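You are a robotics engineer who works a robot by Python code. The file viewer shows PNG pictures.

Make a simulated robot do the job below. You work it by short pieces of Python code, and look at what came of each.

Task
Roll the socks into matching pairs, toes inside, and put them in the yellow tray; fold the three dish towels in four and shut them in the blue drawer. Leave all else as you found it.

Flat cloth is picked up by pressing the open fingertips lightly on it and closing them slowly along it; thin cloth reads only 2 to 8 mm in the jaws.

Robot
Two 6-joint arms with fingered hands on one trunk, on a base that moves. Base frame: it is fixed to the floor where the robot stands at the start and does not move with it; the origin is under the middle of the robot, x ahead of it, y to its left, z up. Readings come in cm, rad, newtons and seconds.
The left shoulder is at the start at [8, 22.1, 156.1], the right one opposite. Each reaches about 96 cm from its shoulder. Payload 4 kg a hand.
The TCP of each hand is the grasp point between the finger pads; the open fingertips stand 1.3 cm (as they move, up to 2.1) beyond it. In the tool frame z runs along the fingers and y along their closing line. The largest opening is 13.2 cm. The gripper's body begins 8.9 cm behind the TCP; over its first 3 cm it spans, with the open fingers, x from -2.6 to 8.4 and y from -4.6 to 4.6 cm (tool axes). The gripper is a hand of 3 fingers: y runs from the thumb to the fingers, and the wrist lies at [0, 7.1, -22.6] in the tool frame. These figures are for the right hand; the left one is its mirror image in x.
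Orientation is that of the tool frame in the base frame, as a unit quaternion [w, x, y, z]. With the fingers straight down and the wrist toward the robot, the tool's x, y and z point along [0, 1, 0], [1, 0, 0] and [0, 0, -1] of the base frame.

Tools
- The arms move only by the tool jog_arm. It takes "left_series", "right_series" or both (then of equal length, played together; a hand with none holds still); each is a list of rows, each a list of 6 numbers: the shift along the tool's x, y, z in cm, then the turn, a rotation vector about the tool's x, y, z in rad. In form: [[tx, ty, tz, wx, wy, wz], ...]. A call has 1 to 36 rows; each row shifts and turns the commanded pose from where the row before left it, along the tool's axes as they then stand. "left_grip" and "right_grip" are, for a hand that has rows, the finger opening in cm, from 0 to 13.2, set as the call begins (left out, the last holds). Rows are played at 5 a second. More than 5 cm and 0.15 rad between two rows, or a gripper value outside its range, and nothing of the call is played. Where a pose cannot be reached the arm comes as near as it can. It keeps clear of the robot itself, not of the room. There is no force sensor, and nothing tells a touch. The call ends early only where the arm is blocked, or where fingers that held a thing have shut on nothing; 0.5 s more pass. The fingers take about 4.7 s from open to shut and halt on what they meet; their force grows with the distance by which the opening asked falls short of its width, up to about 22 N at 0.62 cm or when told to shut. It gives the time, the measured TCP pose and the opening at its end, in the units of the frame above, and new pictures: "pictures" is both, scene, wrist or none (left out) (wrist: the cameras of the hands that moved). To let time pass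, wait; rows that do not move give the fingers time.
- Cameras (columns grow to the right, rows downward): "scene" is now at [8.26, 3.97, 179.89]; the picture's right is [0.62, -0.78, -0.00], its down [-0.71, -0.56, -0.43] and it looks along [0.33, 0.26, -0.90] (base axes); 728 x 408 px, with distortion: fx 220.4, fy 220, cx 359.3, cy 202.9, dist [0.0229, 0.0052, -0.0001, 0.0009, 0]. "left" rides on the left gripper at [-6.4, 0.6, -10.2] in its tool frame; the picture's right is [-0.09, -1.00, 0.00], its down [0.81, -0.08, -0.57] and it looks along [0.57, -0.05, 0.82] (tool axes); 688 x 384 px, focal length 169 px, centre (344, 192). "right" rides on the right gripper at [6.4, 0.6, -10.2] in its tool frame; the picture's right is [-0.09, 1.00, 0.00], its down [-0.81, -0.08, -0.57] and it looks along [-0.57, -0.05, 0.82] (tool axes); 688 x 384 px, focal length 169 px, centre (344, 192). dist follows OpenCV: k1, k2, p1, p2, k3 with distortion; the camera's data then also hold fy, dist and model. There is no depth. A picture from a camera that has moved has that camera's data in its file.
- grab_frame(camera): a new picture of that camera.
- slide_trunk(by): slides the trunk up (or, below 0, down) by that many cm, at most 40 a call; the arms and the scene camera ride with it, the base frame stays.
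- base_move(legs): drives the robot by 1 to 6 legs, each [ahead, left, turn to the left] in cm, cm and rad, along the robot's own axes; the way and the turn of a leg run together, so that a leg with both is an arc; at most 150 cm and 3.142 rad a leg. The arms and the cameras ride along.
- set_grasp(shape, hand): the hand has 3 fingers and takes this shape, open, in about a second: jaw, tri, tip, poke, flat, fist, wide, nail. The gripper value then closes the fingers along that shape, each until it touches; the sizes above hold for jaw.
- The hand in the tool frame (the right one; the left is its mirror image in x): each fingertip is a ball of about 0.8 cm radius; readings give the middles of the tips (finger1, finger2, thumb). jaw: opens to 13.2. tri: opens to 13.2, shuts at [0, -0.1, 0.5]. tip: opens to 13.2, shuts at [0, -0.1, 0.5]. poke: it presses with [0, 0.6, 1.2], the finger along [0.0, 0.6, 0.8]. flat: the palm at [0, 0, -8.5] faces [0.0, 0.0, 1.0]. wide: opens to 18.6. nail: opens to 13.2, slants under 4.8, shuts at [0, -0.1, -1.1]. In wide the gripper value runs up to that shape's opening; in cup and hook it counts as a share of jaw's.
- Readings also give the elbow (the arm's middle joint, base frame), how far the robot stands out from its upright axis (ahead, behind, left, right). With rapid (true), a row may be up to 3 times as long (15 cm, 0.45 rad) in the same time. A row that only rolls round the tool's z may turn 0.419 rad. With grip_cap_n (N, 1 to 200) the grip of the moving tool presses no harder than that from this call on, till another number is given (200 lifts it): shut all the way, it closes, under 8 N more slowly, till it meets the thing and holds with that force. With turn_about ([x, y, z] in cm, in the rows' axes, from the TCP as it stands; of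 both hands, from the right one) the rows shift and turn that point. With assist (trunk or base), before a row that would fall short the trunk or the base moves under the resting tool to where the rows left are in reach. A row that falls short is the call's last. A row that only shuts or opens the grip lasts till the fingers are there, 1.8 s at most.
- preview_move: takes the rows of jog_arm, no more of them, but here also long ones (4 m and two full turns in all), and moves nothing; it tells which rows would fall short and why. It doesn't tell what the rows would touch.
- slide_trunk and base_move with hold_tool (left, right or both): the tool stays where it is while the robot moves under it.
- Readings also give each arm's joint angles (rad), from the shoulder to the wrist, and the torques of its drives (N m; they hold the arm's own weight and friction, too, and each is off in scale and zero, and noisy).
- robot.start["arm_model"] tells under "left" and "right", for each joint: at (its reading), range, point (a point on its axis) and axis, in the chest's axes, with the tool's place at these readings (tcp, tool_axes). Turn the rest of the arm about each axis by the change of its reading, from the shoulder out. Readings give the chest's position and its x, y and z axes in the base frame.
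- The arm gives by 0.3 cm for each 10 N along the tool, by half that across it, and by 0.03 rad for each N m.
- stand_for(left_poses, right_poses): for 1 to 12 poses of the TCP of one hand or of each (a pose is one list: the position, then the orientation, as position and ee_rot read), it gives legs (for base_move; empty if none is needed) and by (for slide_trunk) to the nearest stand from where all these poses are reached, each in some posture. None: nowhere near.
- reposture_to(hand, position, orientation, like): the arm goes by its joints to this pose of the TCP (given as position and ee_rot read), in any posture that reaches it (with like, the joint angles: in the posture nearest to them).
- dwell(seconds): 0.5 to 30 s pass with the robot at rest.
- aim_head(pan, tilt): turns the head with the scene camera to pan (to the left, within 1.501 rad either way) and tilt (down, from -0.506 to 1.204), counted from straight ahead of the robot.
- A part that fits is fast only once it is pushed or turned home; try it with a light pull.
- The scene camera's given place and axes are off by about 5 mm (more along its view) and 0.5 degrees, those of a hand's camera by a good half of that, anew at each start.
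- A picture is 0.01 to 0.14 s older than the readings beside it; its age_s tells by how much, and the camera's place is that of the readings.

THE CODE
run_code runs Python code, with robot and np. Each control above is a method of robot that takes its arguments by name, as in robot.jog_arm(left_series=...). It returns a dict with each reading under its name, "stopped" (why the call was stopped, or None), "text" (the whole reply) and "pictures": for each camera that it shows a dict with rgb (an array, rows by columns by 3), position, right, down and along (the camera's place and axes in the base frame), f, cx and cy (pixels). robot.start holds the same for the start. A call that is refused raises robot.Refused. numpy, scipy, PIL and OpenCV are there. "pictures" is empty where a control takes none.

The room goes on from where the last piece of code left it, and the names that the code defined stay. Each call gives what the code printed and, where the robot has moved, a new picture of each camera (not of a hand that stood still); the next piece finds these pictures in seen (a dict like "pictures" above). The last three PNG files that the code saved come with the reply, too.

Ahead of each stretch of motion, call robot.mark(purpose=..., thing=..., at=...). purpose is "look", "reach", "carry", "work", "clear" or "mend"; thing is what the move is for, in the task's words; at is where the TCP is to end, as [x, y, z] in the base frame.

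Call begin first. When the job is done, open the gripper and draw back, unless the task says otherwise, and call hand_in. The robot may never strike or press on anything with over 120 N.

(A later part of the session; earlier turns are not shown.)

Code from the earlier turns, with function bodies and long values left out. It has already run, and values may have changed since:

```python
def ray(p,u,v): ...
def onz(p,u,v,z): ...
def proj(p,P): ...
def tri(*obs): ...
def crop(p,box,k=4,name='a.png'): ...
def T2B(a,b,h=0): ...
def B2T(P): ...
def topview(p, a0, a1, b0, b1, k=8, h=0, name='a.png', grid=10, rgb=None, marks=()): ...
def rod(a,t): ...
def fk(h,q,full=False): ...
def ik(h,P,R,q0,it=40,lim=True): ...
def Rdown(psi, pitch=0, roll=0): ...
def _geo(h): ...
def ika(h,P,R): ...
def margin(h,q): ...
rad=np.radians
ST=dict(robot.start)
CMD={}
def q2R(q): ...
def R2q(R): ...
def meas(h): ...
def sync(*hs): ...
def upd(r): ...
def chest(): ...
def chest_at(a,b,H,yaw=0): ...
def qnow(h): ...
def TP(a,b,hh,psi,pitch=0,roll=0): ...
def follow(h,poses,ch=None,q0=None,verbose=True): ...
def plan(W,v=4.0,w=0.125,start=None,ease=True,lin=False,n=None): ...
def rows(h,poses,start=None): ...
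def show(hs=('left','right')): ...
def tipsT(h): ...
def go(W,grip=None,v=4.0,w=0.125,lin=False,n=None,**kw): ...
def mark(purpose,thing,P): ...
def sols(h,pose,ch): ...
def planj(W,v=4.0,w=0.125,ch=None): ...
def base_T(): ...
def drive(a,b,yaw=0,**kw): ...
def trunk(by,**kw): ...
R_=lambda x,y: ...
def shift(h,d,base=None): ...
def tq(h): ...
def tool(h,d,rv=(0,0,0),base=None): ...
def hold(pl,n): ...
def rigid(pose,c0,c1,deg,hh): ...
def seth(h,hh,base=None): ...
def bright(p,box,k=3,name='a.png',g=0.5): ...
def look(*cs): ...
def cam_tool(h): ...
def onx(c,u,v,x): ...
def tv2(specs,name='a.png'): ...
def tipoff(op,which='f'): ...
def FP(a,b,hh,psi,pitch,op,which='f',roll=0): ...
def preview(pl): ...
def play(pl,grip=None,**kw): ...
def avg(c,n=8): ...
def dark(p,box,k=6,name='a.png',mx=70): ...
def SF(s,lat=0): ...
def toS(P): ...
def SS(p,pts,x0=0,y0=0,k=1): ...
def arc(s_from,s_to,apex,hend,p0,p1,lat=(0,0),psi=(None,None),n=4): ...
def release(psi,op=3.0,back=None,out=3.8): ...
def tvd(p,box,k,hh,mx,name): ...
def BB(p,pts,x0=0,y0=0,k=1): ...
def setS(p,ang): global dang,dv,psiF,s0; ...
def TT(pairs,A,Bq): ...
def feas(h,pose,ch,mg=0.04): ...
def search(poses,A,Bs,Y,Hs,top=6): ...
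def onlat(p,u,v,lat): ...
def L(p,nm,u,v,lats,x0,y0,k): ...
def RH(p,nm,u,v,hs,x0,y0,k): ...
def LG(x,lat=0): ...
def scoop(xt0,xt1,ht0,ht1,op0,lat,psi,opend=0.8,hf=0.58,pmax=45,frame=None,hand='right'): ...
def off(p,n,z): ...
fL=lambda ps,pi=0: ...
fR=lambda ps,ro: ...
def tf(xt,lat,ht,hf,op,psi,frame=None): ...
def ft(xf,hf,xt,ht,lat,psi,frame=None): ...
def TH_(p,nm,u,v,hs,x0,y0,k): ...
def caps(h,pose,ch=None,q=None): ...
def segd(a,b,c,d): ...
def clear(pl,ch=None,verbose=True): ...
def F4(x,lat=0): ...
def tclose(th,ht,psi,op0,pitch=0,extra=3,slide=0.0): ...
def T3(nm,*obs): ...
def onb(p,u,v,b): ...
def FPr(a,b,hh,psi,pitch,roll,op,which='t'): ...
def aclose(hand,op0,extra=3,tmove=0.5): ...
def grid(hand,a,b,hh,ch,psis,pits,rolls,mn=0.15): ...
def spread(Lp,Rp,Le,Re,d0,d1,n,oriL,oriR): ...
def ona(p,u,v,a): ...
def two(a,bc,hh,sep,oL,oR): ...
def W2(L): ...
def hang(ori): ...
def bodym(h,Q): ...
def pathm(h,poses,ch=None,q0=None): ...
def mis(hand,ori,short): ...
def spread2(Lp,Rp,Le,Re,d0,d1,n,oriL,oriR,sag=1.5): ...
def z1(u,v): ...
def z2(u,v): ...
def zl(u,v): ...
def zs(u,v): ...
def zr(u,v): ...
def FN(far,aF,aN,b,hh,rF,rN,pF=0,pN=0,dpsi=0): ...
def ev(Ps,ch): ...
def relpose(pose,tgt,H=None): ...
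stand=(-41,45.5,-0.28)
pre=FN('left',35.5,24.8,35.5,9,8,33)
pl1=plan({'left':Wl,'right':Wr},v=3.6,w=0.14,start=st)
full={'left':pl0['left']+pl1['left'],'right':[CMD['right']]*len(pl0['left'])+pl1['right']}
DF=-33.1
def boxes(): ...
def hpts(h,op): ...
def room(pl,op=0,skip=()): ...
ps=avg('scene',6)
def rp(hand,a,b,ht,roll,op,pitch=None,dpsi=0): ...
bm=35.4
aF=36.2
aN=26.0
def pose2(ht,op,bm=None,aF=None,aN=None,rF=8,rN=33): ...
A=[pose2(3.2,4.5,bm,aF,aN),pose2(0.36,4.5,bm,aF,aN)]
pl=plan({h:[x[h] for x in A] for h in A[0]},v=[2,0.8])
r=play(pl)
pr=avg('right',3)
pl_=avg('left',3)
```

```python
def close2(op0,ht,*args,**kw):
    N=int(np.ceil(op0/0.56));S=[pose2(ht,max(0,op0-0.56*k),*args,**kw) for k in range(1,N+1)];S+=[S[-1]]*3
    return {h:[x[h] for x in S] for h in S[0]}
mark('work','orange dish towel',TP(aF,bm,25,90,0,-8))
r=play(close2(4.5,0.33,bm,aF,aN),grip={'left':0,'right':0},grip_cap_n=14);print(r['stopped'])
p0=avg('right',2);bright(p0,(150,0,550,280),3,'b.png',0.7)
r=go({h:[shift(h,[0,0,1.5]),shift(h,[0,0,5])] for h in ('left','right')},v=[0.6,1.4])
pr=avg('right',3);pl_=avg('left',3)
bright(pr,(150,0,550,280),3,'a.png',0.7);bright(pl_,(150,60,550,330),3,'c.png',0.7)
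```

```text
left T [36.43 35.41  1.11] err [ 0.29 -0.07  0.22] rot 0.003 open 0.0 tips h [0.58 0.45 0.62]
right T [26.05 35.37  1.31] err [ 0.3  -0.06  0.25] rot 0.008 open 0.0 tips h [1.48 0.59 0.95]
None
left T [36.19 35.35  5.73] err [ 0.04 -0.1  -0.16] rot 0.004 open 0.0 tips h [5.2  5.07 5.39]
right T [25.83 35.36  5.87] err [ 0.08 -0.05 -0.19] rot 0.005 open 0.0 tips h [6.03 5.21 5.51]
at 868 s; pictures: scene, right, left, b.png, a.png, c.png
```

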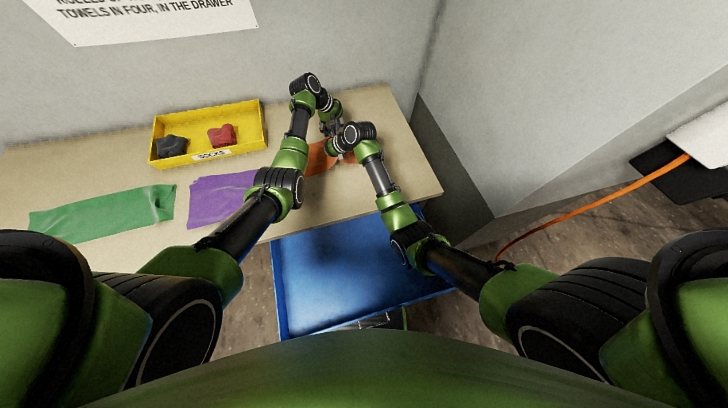

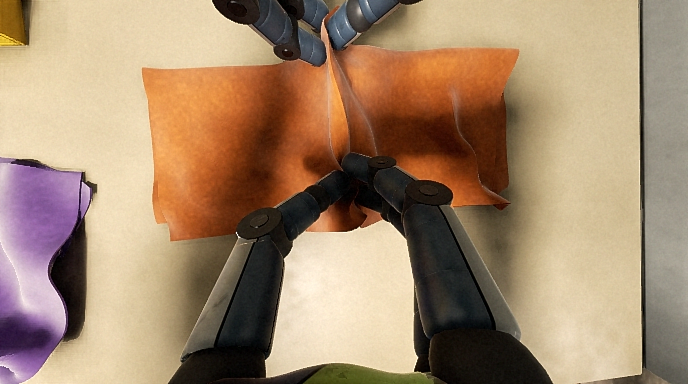

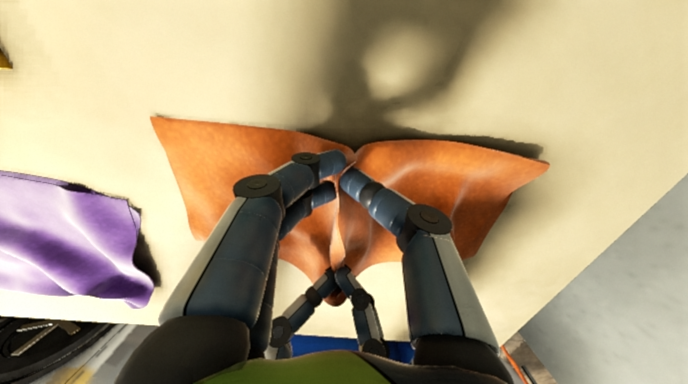

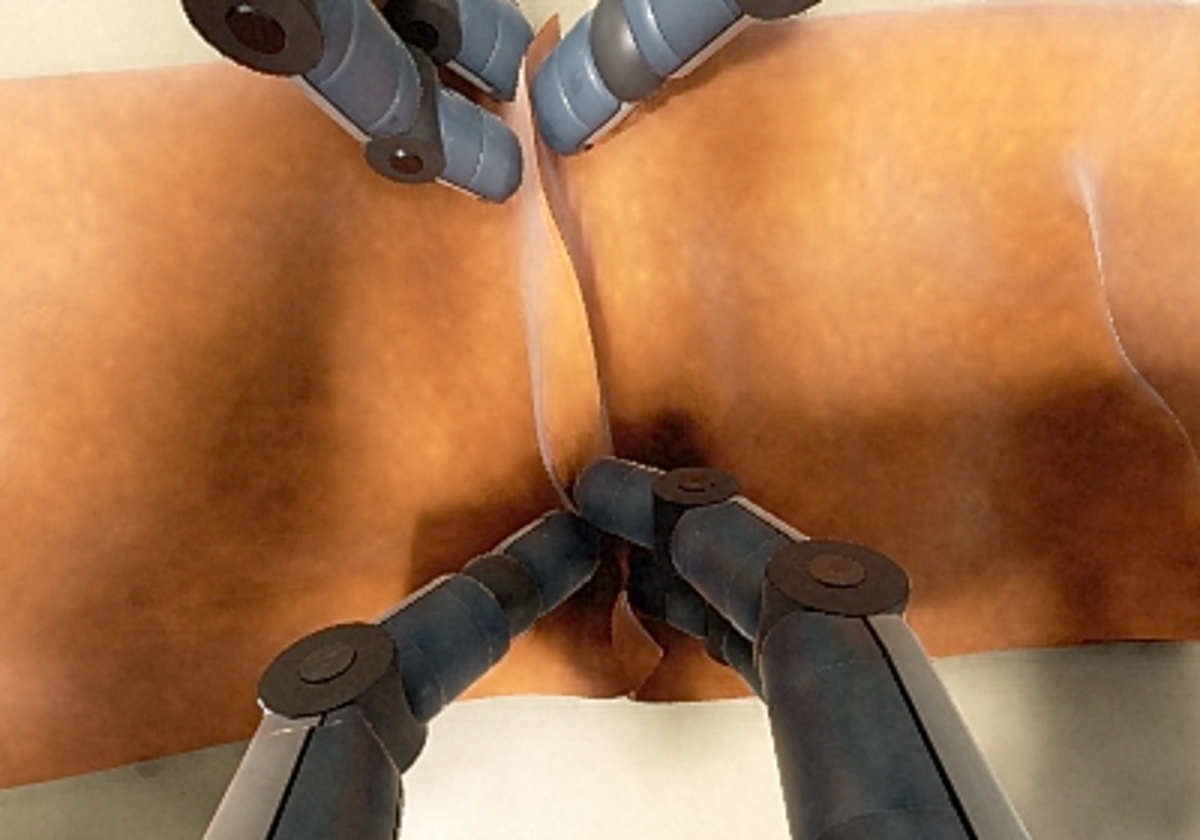

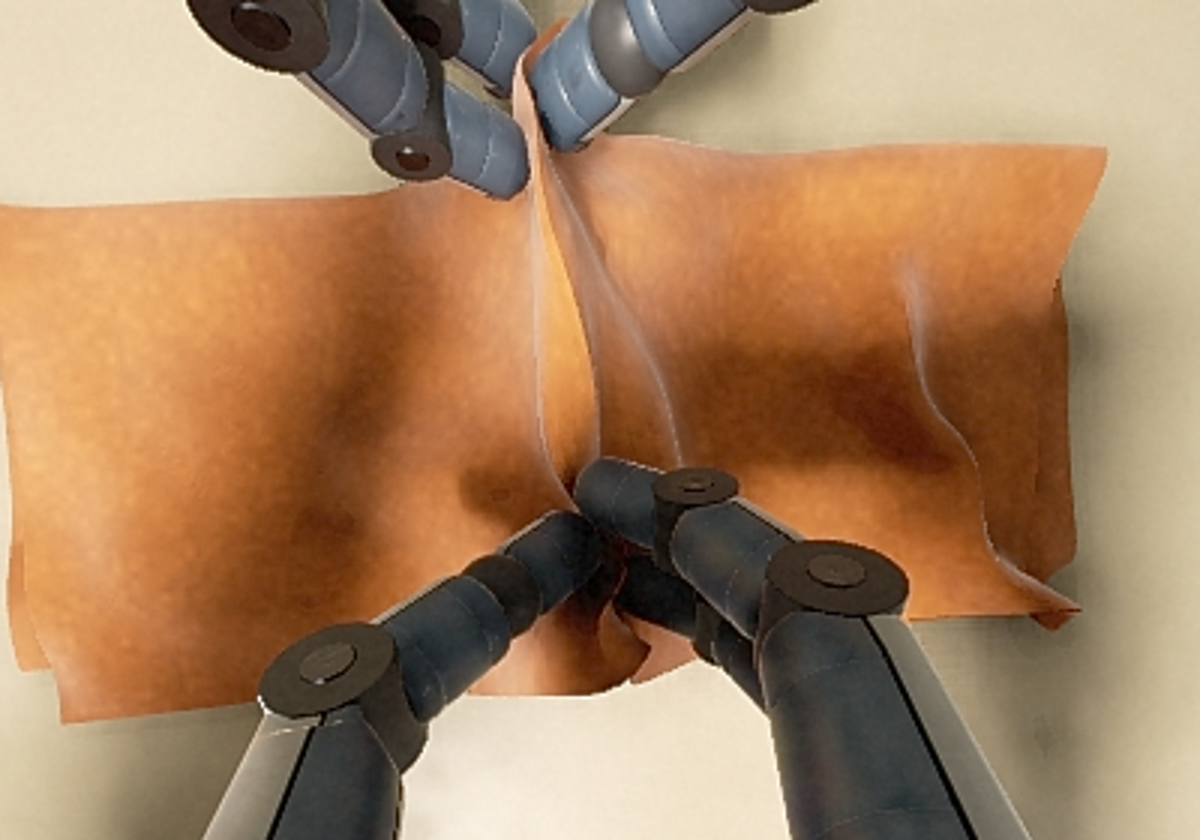

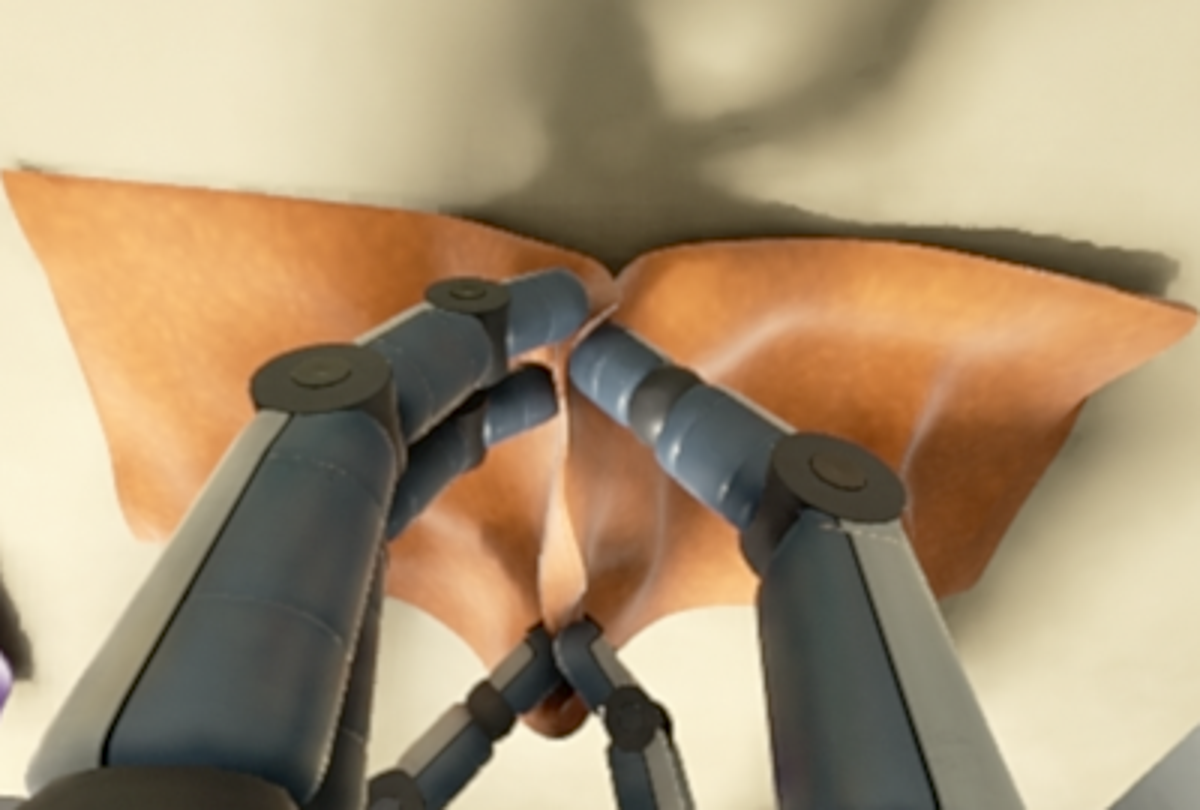

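```python
trunk(18);show()
pr=avg('right',3);pl_=avg('left',3);ps=avg('scene',4)
bright(pr,(200,0,500,280),4,'a.png',0.7);bright(pl_,(200,80,500,330),4,'c.png',0.7);bright(ps,(280,90,400,200),8,'b.png',0.7)
```

```text
chest [16.42, 38.68, 150.14]
left T [36.17 35.33 23.65] err [0. 0. 0.] rot 0.000 open 0.0 tips h [23.12 22.99 23.31]
right T [25.88 35.37 23.84] err [0. 0. 0.] rot 0.000 open 0.0 tips h [24.   23.18 23.48]
at 872 s; pictures: scene, right, left, a.png, c.png, b.png
```

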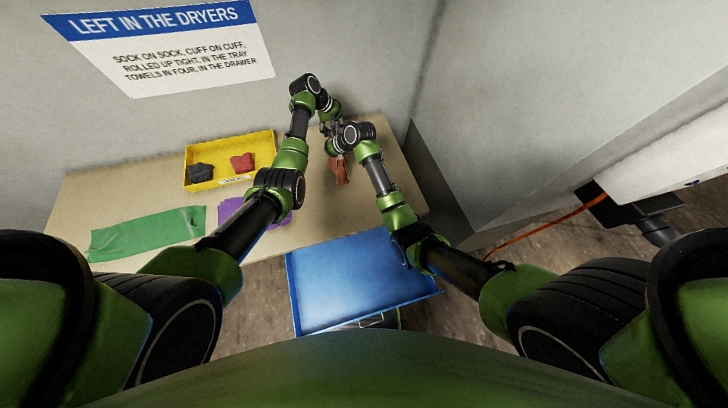

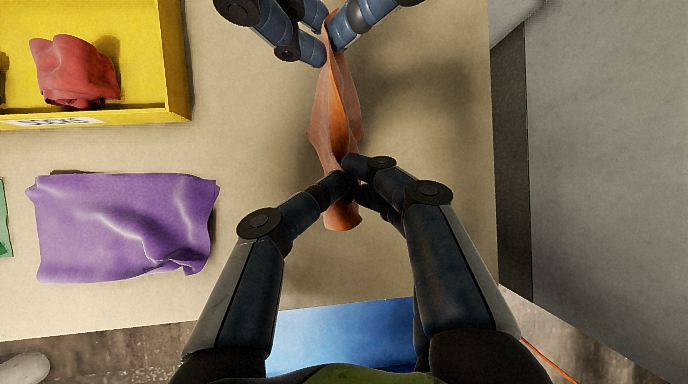

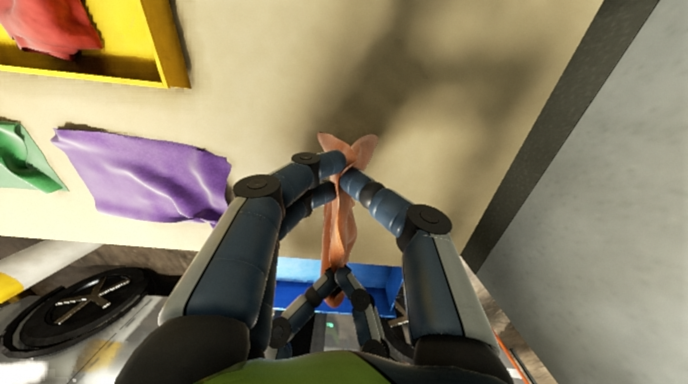

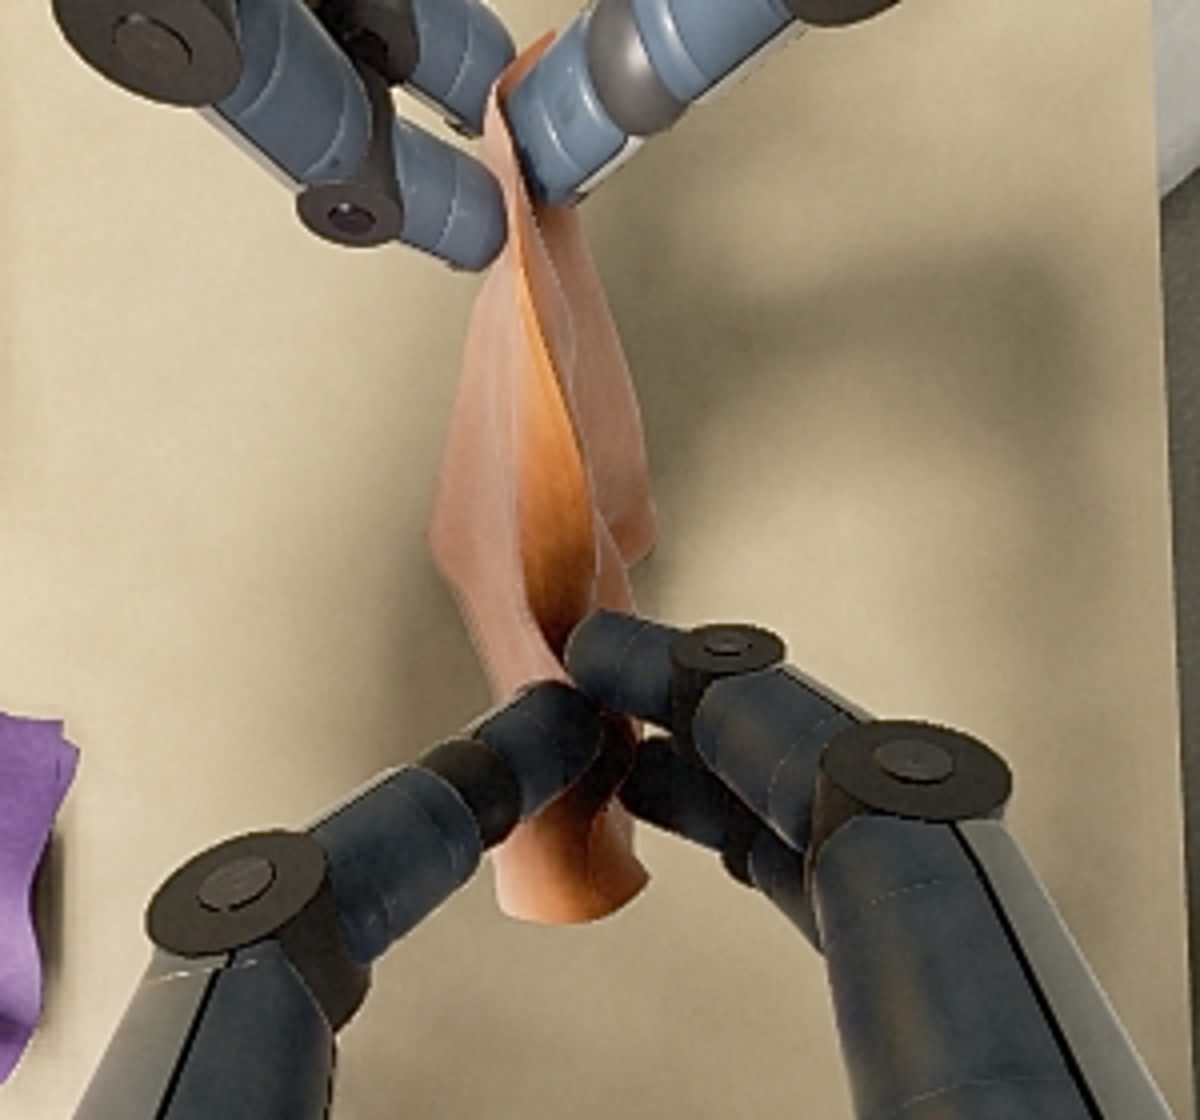

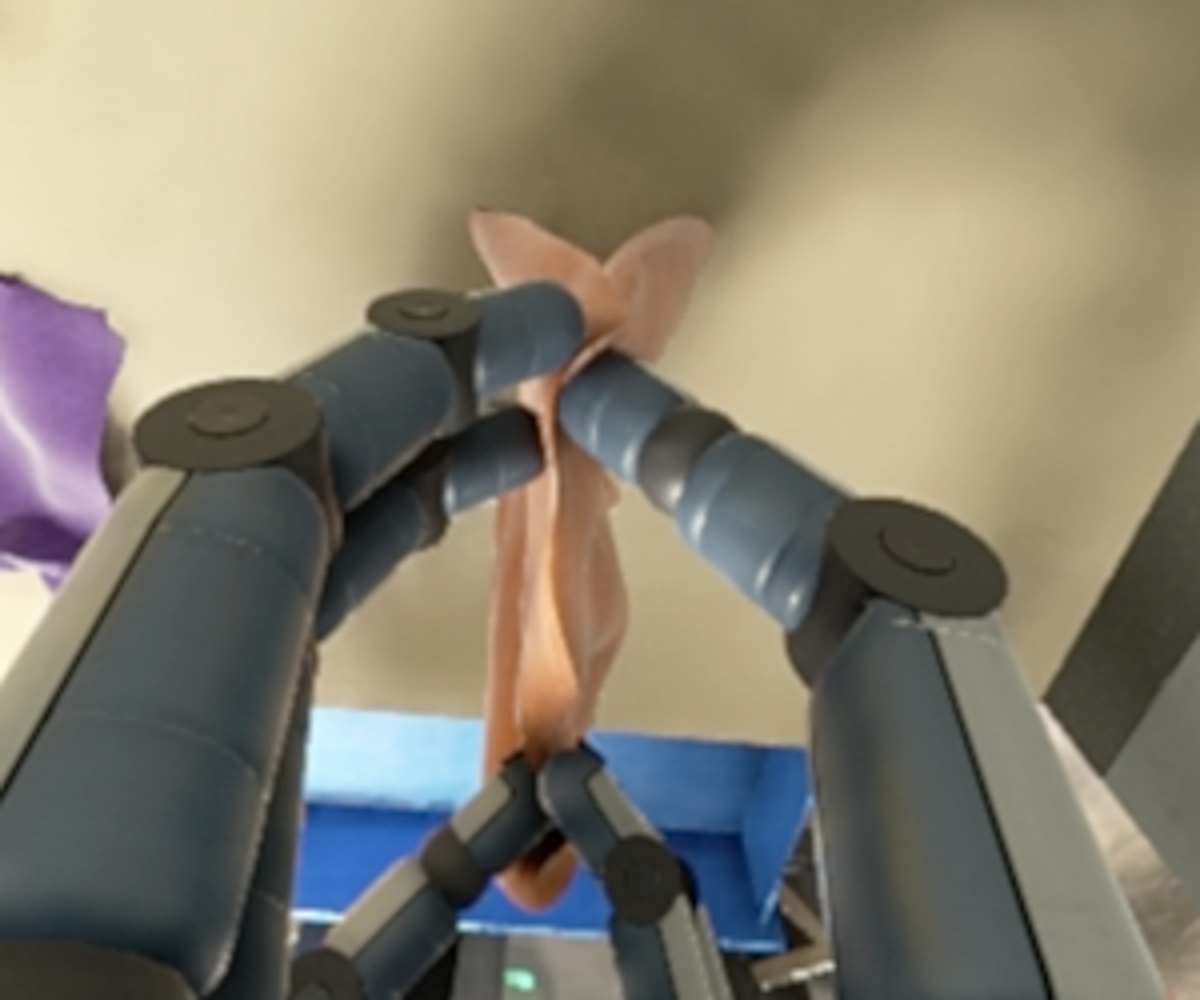

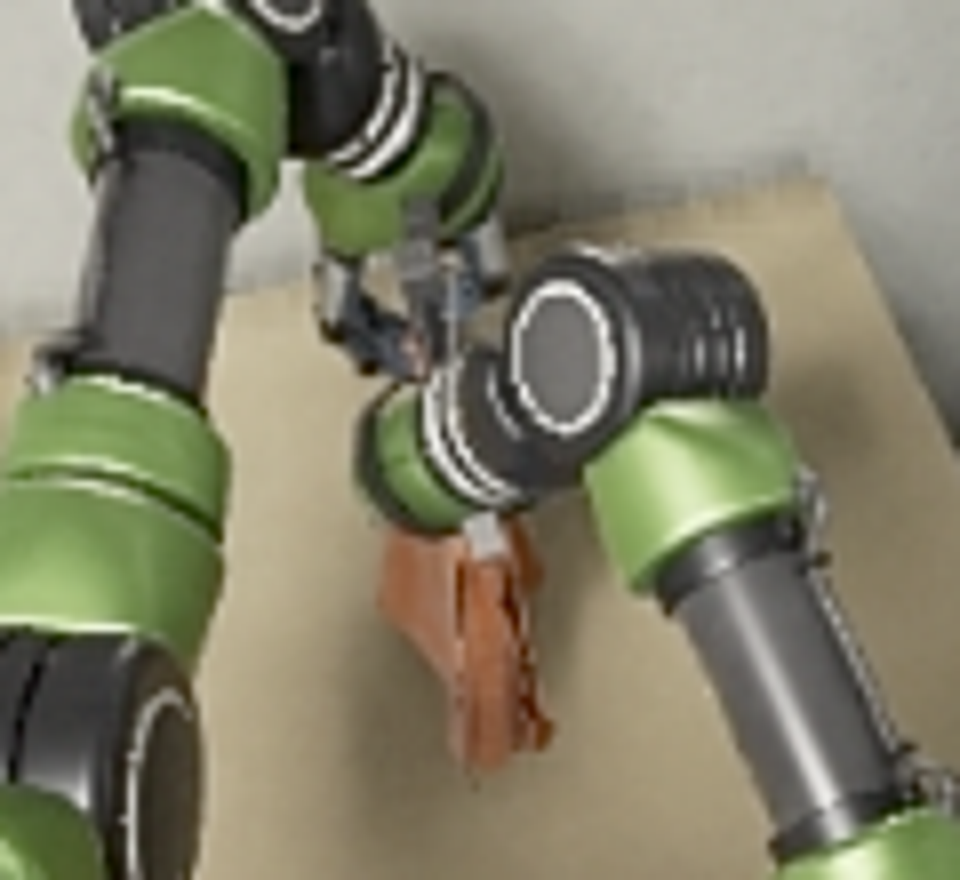

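```python
T3('far L',(pl_,200+475/4,80+210/4),(pr,200+430/4,540/4));T3('far R',(pl_,200+708/4,80+225/4),(pr,200+655/4,535/4))
T3('far L',(pl_,200+475/4,80+210/4),(ps,280+378/8,90+603/8))
print('near bottom',[onb(ps,280+478/8,90+778/8,b) for b in (34,35.4,37)],[onb(ps,280+545/8,90+748/8,b) for b in (32,33.5,35)])
ORI={h:CMD[h][1] for h in CMD};OFF={h:B2T(CMD[h][0])-B2T(CMD['left'][0]) for h in CMD}
def at2(a,b,hh): return {h:(T2B(*(np.array([a,b,hh])+OFF[h])),ORI[h]) for h in ORI}
def WW(L): return {h:[x[h] for x in L] for h in L[0]}
path=[(50,6.5),(44,4),(36,1.5),(28,-4),(21,-9.5),(17,-12.8)]
res=[]
for ba in (-56,-62,-68,-74):
  for bb in (30,35,40,45,50):
    for H in (132,136,140,144):
        ch=chest_at(ba,bb,H,-0.28)
        m,c=ev([at2(-10.8,b,hh) for b,hh in path+[(17,2)]],ch)
        res.append((round(float(m),2),float(c),ba,bb,H))
for x in sorted([x for x in res if x[1]>1.5],reverse=True)[:8]:print(x)
print(room(WW([at2(-10.8,b,hh) for b,hh in path]),0,skip=[('tip','floor'),('kn','floor'),('th','floor')]),room(WW([at2(-10.8,17,-12.8)]),3.5,skip=[('tip','floor'),('kn','floor'),('th','floor')]))
```

```text
far L [36.2 40.4  2.1] [0.2 0.2]
far R [36.3 29.2  0.5] [0.01 0.01]
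far L [36.3 40.   2.5] [0.15 0.15]
near bottom [array([ 48.4,  34. , -40.8]), array([ 36. ,  35.4, -20.4]), array([21.9, 37. ,  3. ])] [array([26.6, 32. , -3.1]), array([18.7, 33.5,  9.8]), array([10.8, 35. , 22.6])]
(0.07, 2.2, -56, 50, 132)
(0.07, 2.1, -56, 50, 136)
[('left', (1.5, 5, 'th', 'sideR')), ('right', (-0.3, 5, 'body', 'panel'))] [('left', (0.4, 0, 'th', 'sideR')), ('right', (-0.3, 0, 'body', 'panel'))]
at 872 s; pictures: none, as the robot has not moved
```

```python
def lay(b0,b1,L=22.3,fl=-15.2,end=2.6):
    "brush, then lay: from b0 (touch-down) to b1 (fold)"
    s=np.sign(b1-b0);D=abs(b1-b0);br=D-20.5
    return [(b0,fl+L+0.8),(b0+s*br*0.45,fl+L-1.8),(b0+s*(br+3.5),fl+L-5),(b0+s*(br+10),fl+L-10.3),(b0+s*(br+16.5),fl+L-16),(b1,fl+end)]
for b0,b1 in ((50,19),(28,59),(46,19),(31,58.5)):
    path=lay(b0,b1);res=[]
    for ba in (-50,-56,-62,-68,-74):
      for bb in range(25,75,5):
        for H in (132,138,144):
            ch=chest_at(ba,bb,H,-0.28)
            m,c=ev([at2(-8.8,b,hh) for b,hh in path+[(b1,1)]],ch)
            res.append((round(float(m),2),float(c),ba,bb,H))
    print(b0,b1,sorted([x for x in res if x[1]>1.5],reverse=True)[:4])
ch=chest_at(-62,45,138,-0.28)
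for b,hh in lay(50,19): P=at2(-8.8,b,hh);print(b,hh,[round(float(feas(h,P[h],ch)),2) for h in P],clear({h:[P[h]] for h in P},ch,verbose=False))
```

```text
50 19 [(0.17, 1.8, -56, 50, 132), (0.16, 1.8, -56, 50, 138), (0.15, 2.6, -56, 55, 132)]
28 59 [(0.3, 2.6, -62, 65, 144), (0.27, 2.4, -68, 60, 144), (0.27, 1.7, -62, 60, 138), (0.26, 2.6, -62, 60, 144)]
46 19 [(0.26, 2.3, -62, 50, 132), (0.17, 2.6, -56, 50, 132), (0.16, 2.6, -56, 50, 138), (0.15, 2.6, -56, 55, 132)]
31 58.5 [(0.3, 2.6, -62, 65, 144), (0.29, 2.6, -68, 65, 138), (0.28, 2.6, -68, 60, 144), (0.27, 2.6, -62, 60, 144)]
50 7.900000000000001 [0.29, 0.43] (np.float64(-1.1), 0, 'fore', 'wrist')
45.275 5.300000000000002 [0.42, 0.25] (np.float64(0.8), 0, 'fore', 'wrist')
36.0 2.1000000000000014 [0.62, 0.51] (np.float64(2.6), 0, 'body', 'cam')
29.5 -3.1999999999999993 [0.83, 0.5] (np.float64(2.6), 0, 'body', 'cam')
23.0 -8.899999999999999 [0.62, 0.39] (np.float64(2.6), 0, 'body', 'cam')
19 -12.6 [0.24, 0.33] (np.float64(2.6), 0, 'body', 'cam')
at 872 s; pictures: none, as the robot has not moved
```

```python
path=lay(28,59);res=[]
cb=base_T()
for ba in (-54,-58,-62,-66,-70):
  for bb in (54,58,62,66):
    for H in (150,146,142):
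        ch0=chest_at(ba,bb,150.1,-0.28);ch=chest_at(ba,bb,H,-0.28)
        a0=36.2+ba-cb[0];b0=35.3+bb-cb[1]
        m0,c0=ev([at2(a0,b0,23.6),at2(-5,33,23.4),at2(-8.8,28,7.9+150.1-H)],ch0)
        m,c=ev([at2(-8.8,b,hh) for b,hh in path+[(59,-3)]],ch)
        res.append((round(float(min(m,m0)),2),round(float(m0),2),round(float(m),2),float(min(c,c0)),ba,bb,H))
for x in sorted([x for x in res if x[3]>1.5],reverse=True)[:10]:print(x)
```

```text
(0.32, 0.32, 0.33, 2.6, -66, 62, 142)
(0.3, 0.4, 0.3, 2.4, -70, 58, 142)
(0.3, 0.33, 0.3, 2.4, -66, 58, 142)
(0.29, 0.29, 0.3, 2.6, -62, 62, 142)
(0.25, 0.3, 0.25, 2.6, -62, 58, 142)
(0.24, 0.24, 0.24, 2.6, -58, 58, 142)
(0.23, 0.29, 0.23, 2.6, -62, 62, 146)
(0.23, 0.23, 0.27, 2.6, -62, 66, 142)
(0.23, 0.23, 0.23, 2.6, -66, 62, 146)
(0.21, 0.23, 0.21, 2.0, -54, 54, 142)
at 872 s; pictures: none, as the robot has not moved
```

```python
mark('carry','orange dish towel',at2(-8.8,59,-12.6)['left'])
r=drive(-62,61,-0.28);show()
Lp=B2T(CMD['left'][0])
pl=plan(WW([at2(3,40,24),at2(-7,30,22),at2(-8.8,27.5,14.5)]),v=2.6);print(pathm('left',pl['left']),pathm('right',pl['right']),room(pl));clear(pl)
r=play(pl)
trunk(-6);show()
pr=avg('right',3);pl_=avg('left',3);ps=avg('scene',4)
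bright(pr,(200,0,500,280),3,'a.png',0.7);bright(pl_,(200,80,500,330),3,'c.png',0.7);bright(ps,(260,130,480,300),5,'b.png',0.7)
```

```text
base [-62.01  61.22  -0.28]
left T [15.68 50.62 23.64] err [0. 0. 0.] rot 0.000 open 0.0 tips h [23.11 22.98 23.3 ]
right T [ 5.37 50.61 23.85] err [0. 0. 0.] rot 0.000 open 0.0 tips h [24.01 23.19 23.49]
(0.6, 21.1, 0.09) (0.27, 2.9, 0.09) [('left', (15.7, 15, 'tip', 'top')), ('right', (20.0, 15, 'tip', 'panel'))]
clearance (np.float64(2.6), 0, 'fore', 'wrist')
left hand would fall short: row 5, 6, 7, 8, 9, 10, 11, 12, 13, 14, 15, 16 (row 5: the arm would meet the other arm; short by 1.6 cm and 0.0 rad; the last pose is in reach with the trunk moved by -20.0 cm; with assist the robot looks for a place from which the rows are in reach)
left n 16 margins [1.24 1.37 0.91 2.28 0.6  0.63] maxstep 0.09 end [-0.62  0.59  1.05  0.36 -1.04  2.34] min|q6| 1.04
right n 16 margins [1.45 1.01 0.45 2.08 0.27 1.5 ] maxstep 0.09 end [ 0.2  -0.15  1.95  0.78 -1.64  0.96] min|q6| 1.35
Traceback (most recent call last):
  File "code324", line 5, in <module>
    r=play(pl)
  File "code31", line 12, in play
    raise RuntimeError('preview says short')
RuntimeError: preview says short
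at 876 s; pictures: scene, right, left
```

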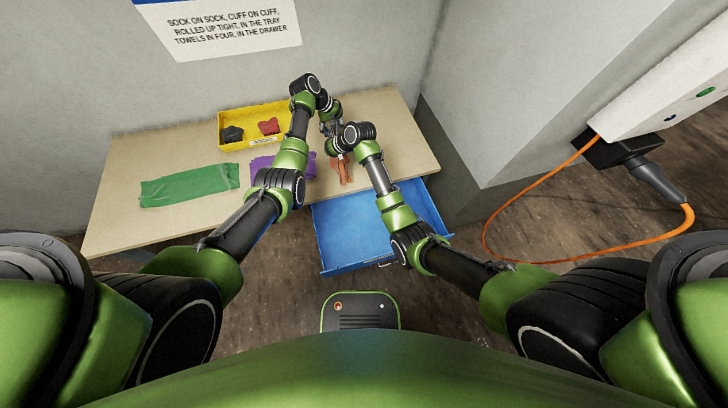

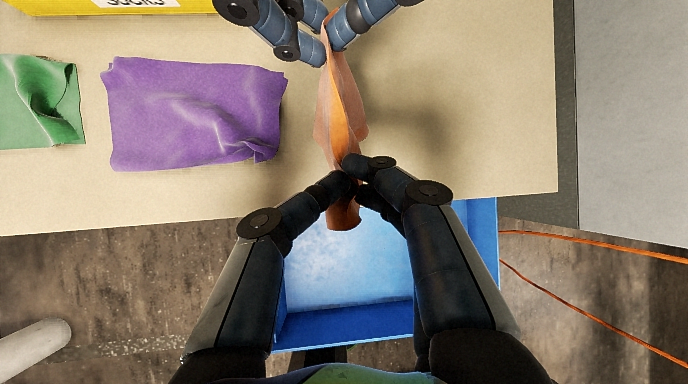

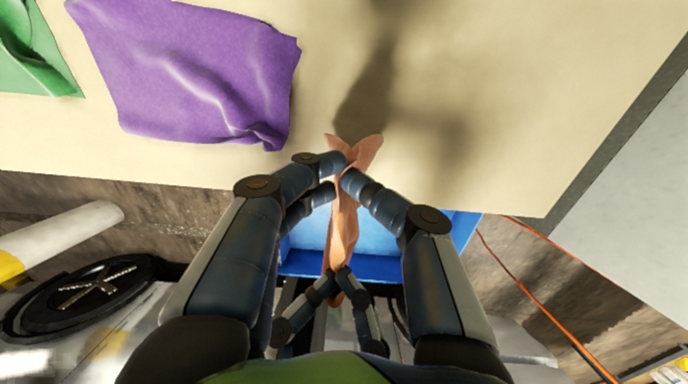

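```python
kw={h+'_series':[list(map(float,x)) for x in rows(h,pl[h],CMD[h])] for h in pl}
rr=robot.preview_move(**kw);print(rr['text'][:1500])
```

```text
every row is in reach
left fingertips at the last pose, as now bent (base frame): [[47.2, 17.4, 96.5], [44.9, 18.0, 96.4], [45.8, 16.3, 96.6]]
right fingertips at the last pose, as now bent (base frame): [[37.0, 17.1, 97.4], [34.7, 16.5, 96.5], [35.9, 18.3, 96.9]]
at 876 s; pictures: scene
```

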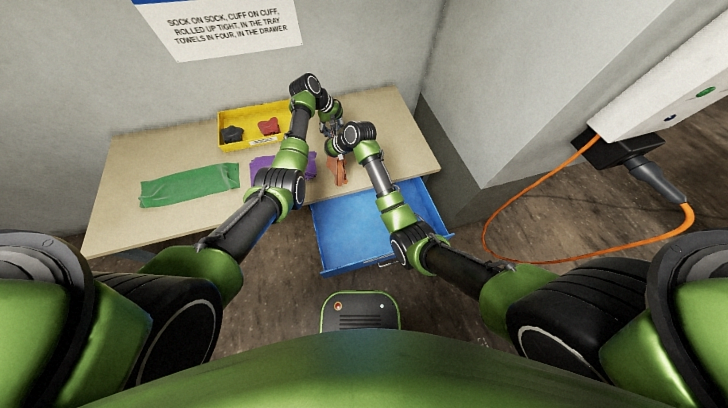

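```python
def preview(pl):
    n=len(next(iter(pl.values())));idx=np.unique(np.linspace(0,n-1,min(36,n)).round().astype(int))
    pv=robot.preview_move(**{h+'_series':rows(h,[pl[h][i] for i in idx]) for h in pl})
    if 'fall short' in pv['text']: print(pv['text'][:600]);return False
    return True
pl=plan(WW([at2(3,40,24),at2(-7,30,22),at2(-8.8,27.5,14.5)]),v=2.4)
r=play(pl)
trunk(-6);show()
pr=avg('right',3);pl_=avg('left',3);ps=avg('scene',4)
bright(pr,(200,0,500,280),3,'a.png',0.7);bright(pl_,(200,80,500,330),3,'c.png',0.7);bright(ps,(260,130,480,300),5,'b.png',0.7)
```

```text
left T [-8.81 27.56 14.48] err [-0.    0.06 -0.02] rot 0.003 open 0.0 tips h [13.95 13.82 14.14]
right T [-19.06  27.55  14.73] err [0.03 0.01 0.04] rot 0.002 open 0.0 tips h [14.89 13.98 14.37]
chest [-2.47, 56.3, 144.1]
left T [-8.81 27.56  8.61] err [0. 0. 0.] rot 0.000 open 0.0 tips h [8.08 7.95 8.27]
right T [-19.11  27.6    8.82] err [0. 0. 0.] rot 0.000 open 0.0 tips h [8.98 8.07 8.46]
at 883 s; pictures: scene, right, left, a.png, c.png, b.png
```

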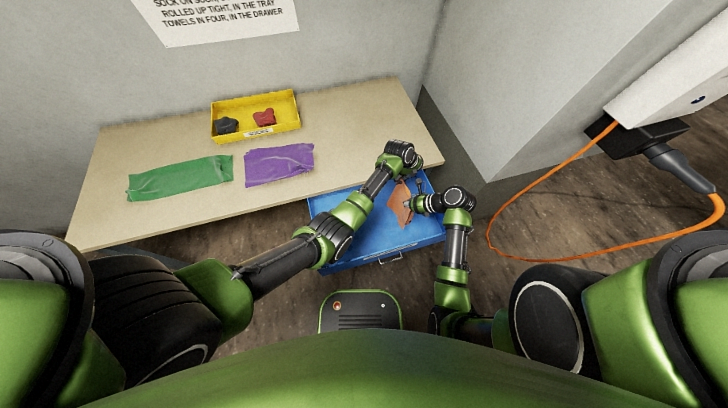

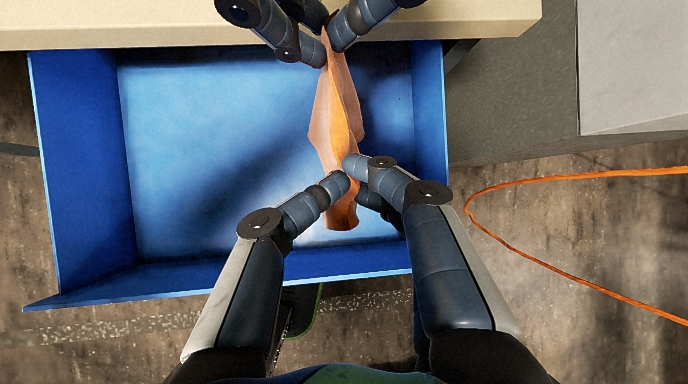

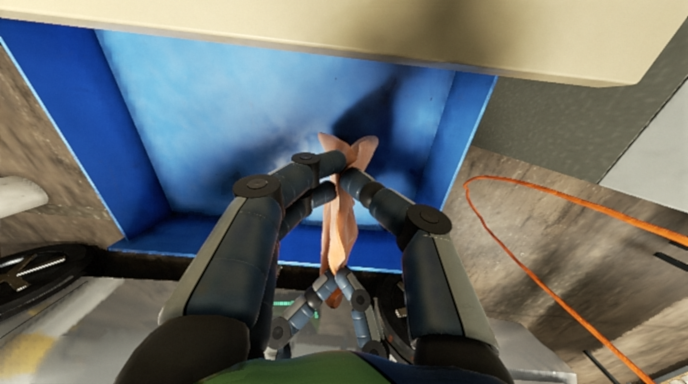

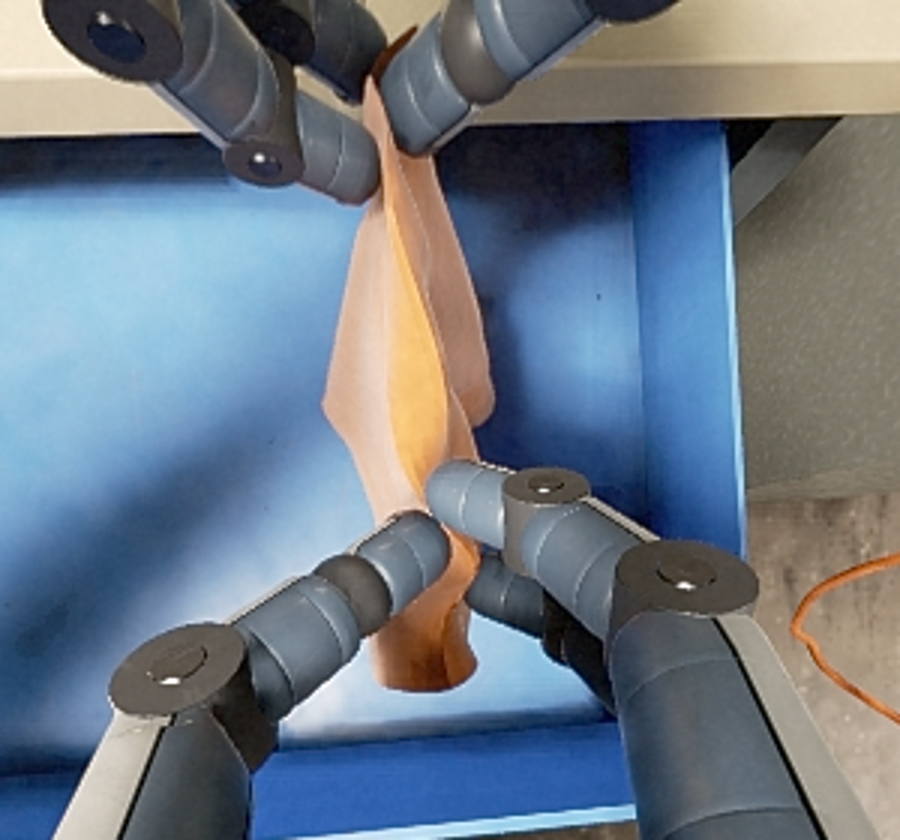

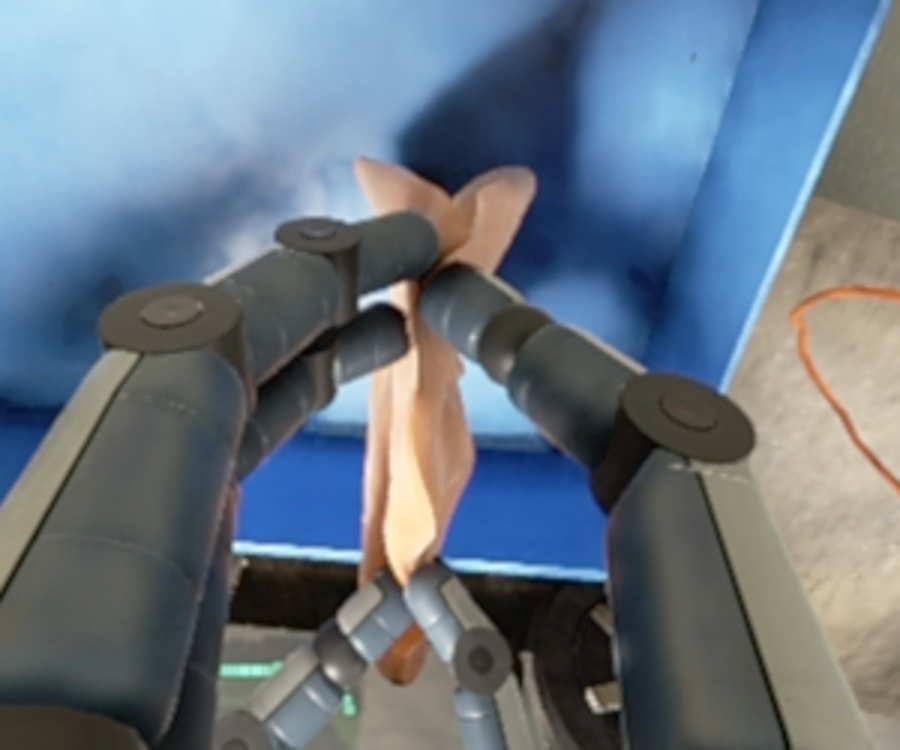

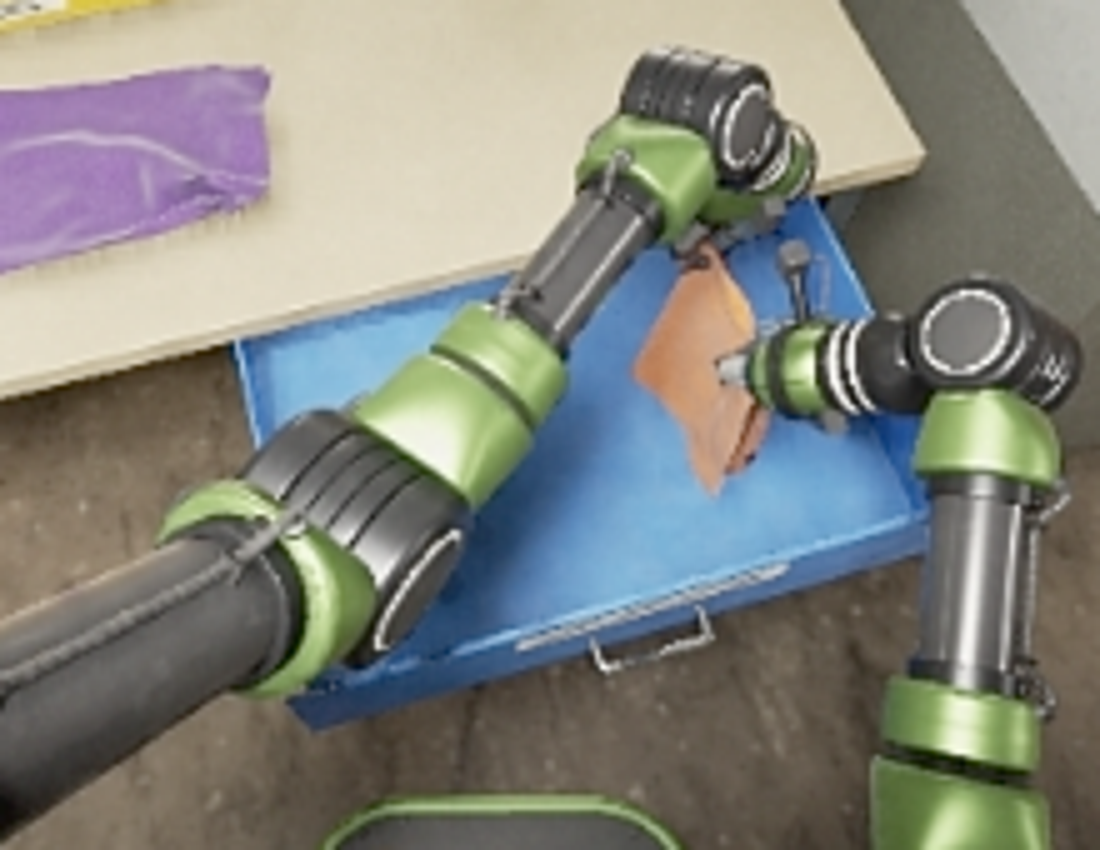

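```python
pl=plan(WW([at2(-8.8,31,6.2),at2(-8.8,37,4.4),at2(-8.8,43,1.6)]),v=1.8);clear(pl)
r=play(pl)
pr=avg('right',3);pl_=avg('left',3);ps=avg('scene',4)
bright(pr,(220,0,520,280),3,'a.png',0.7);bright(pl_,(220,80,520,330),3,'c.png',0.7);bright(ps,(320,150,440,260),8,'b.png',0.7)
```

```text
clearance (np.float64(2.6), 0, 'body', 'cam')
left T [-8.85 42.98  1.44] err [-0.05 -0.02 -0.16] rot 0.003 open 0.0 tips h [0.91 0.78 1.1 ]
right T [-19.07  42.99   1.72] err [ 0.02 -0.05 -0.07] rot 0.002 open 0.0 tips h [1.88 0.97 1.33]
at 887 s; pictures: scene, right, left, a.png, c.png, b.png
```

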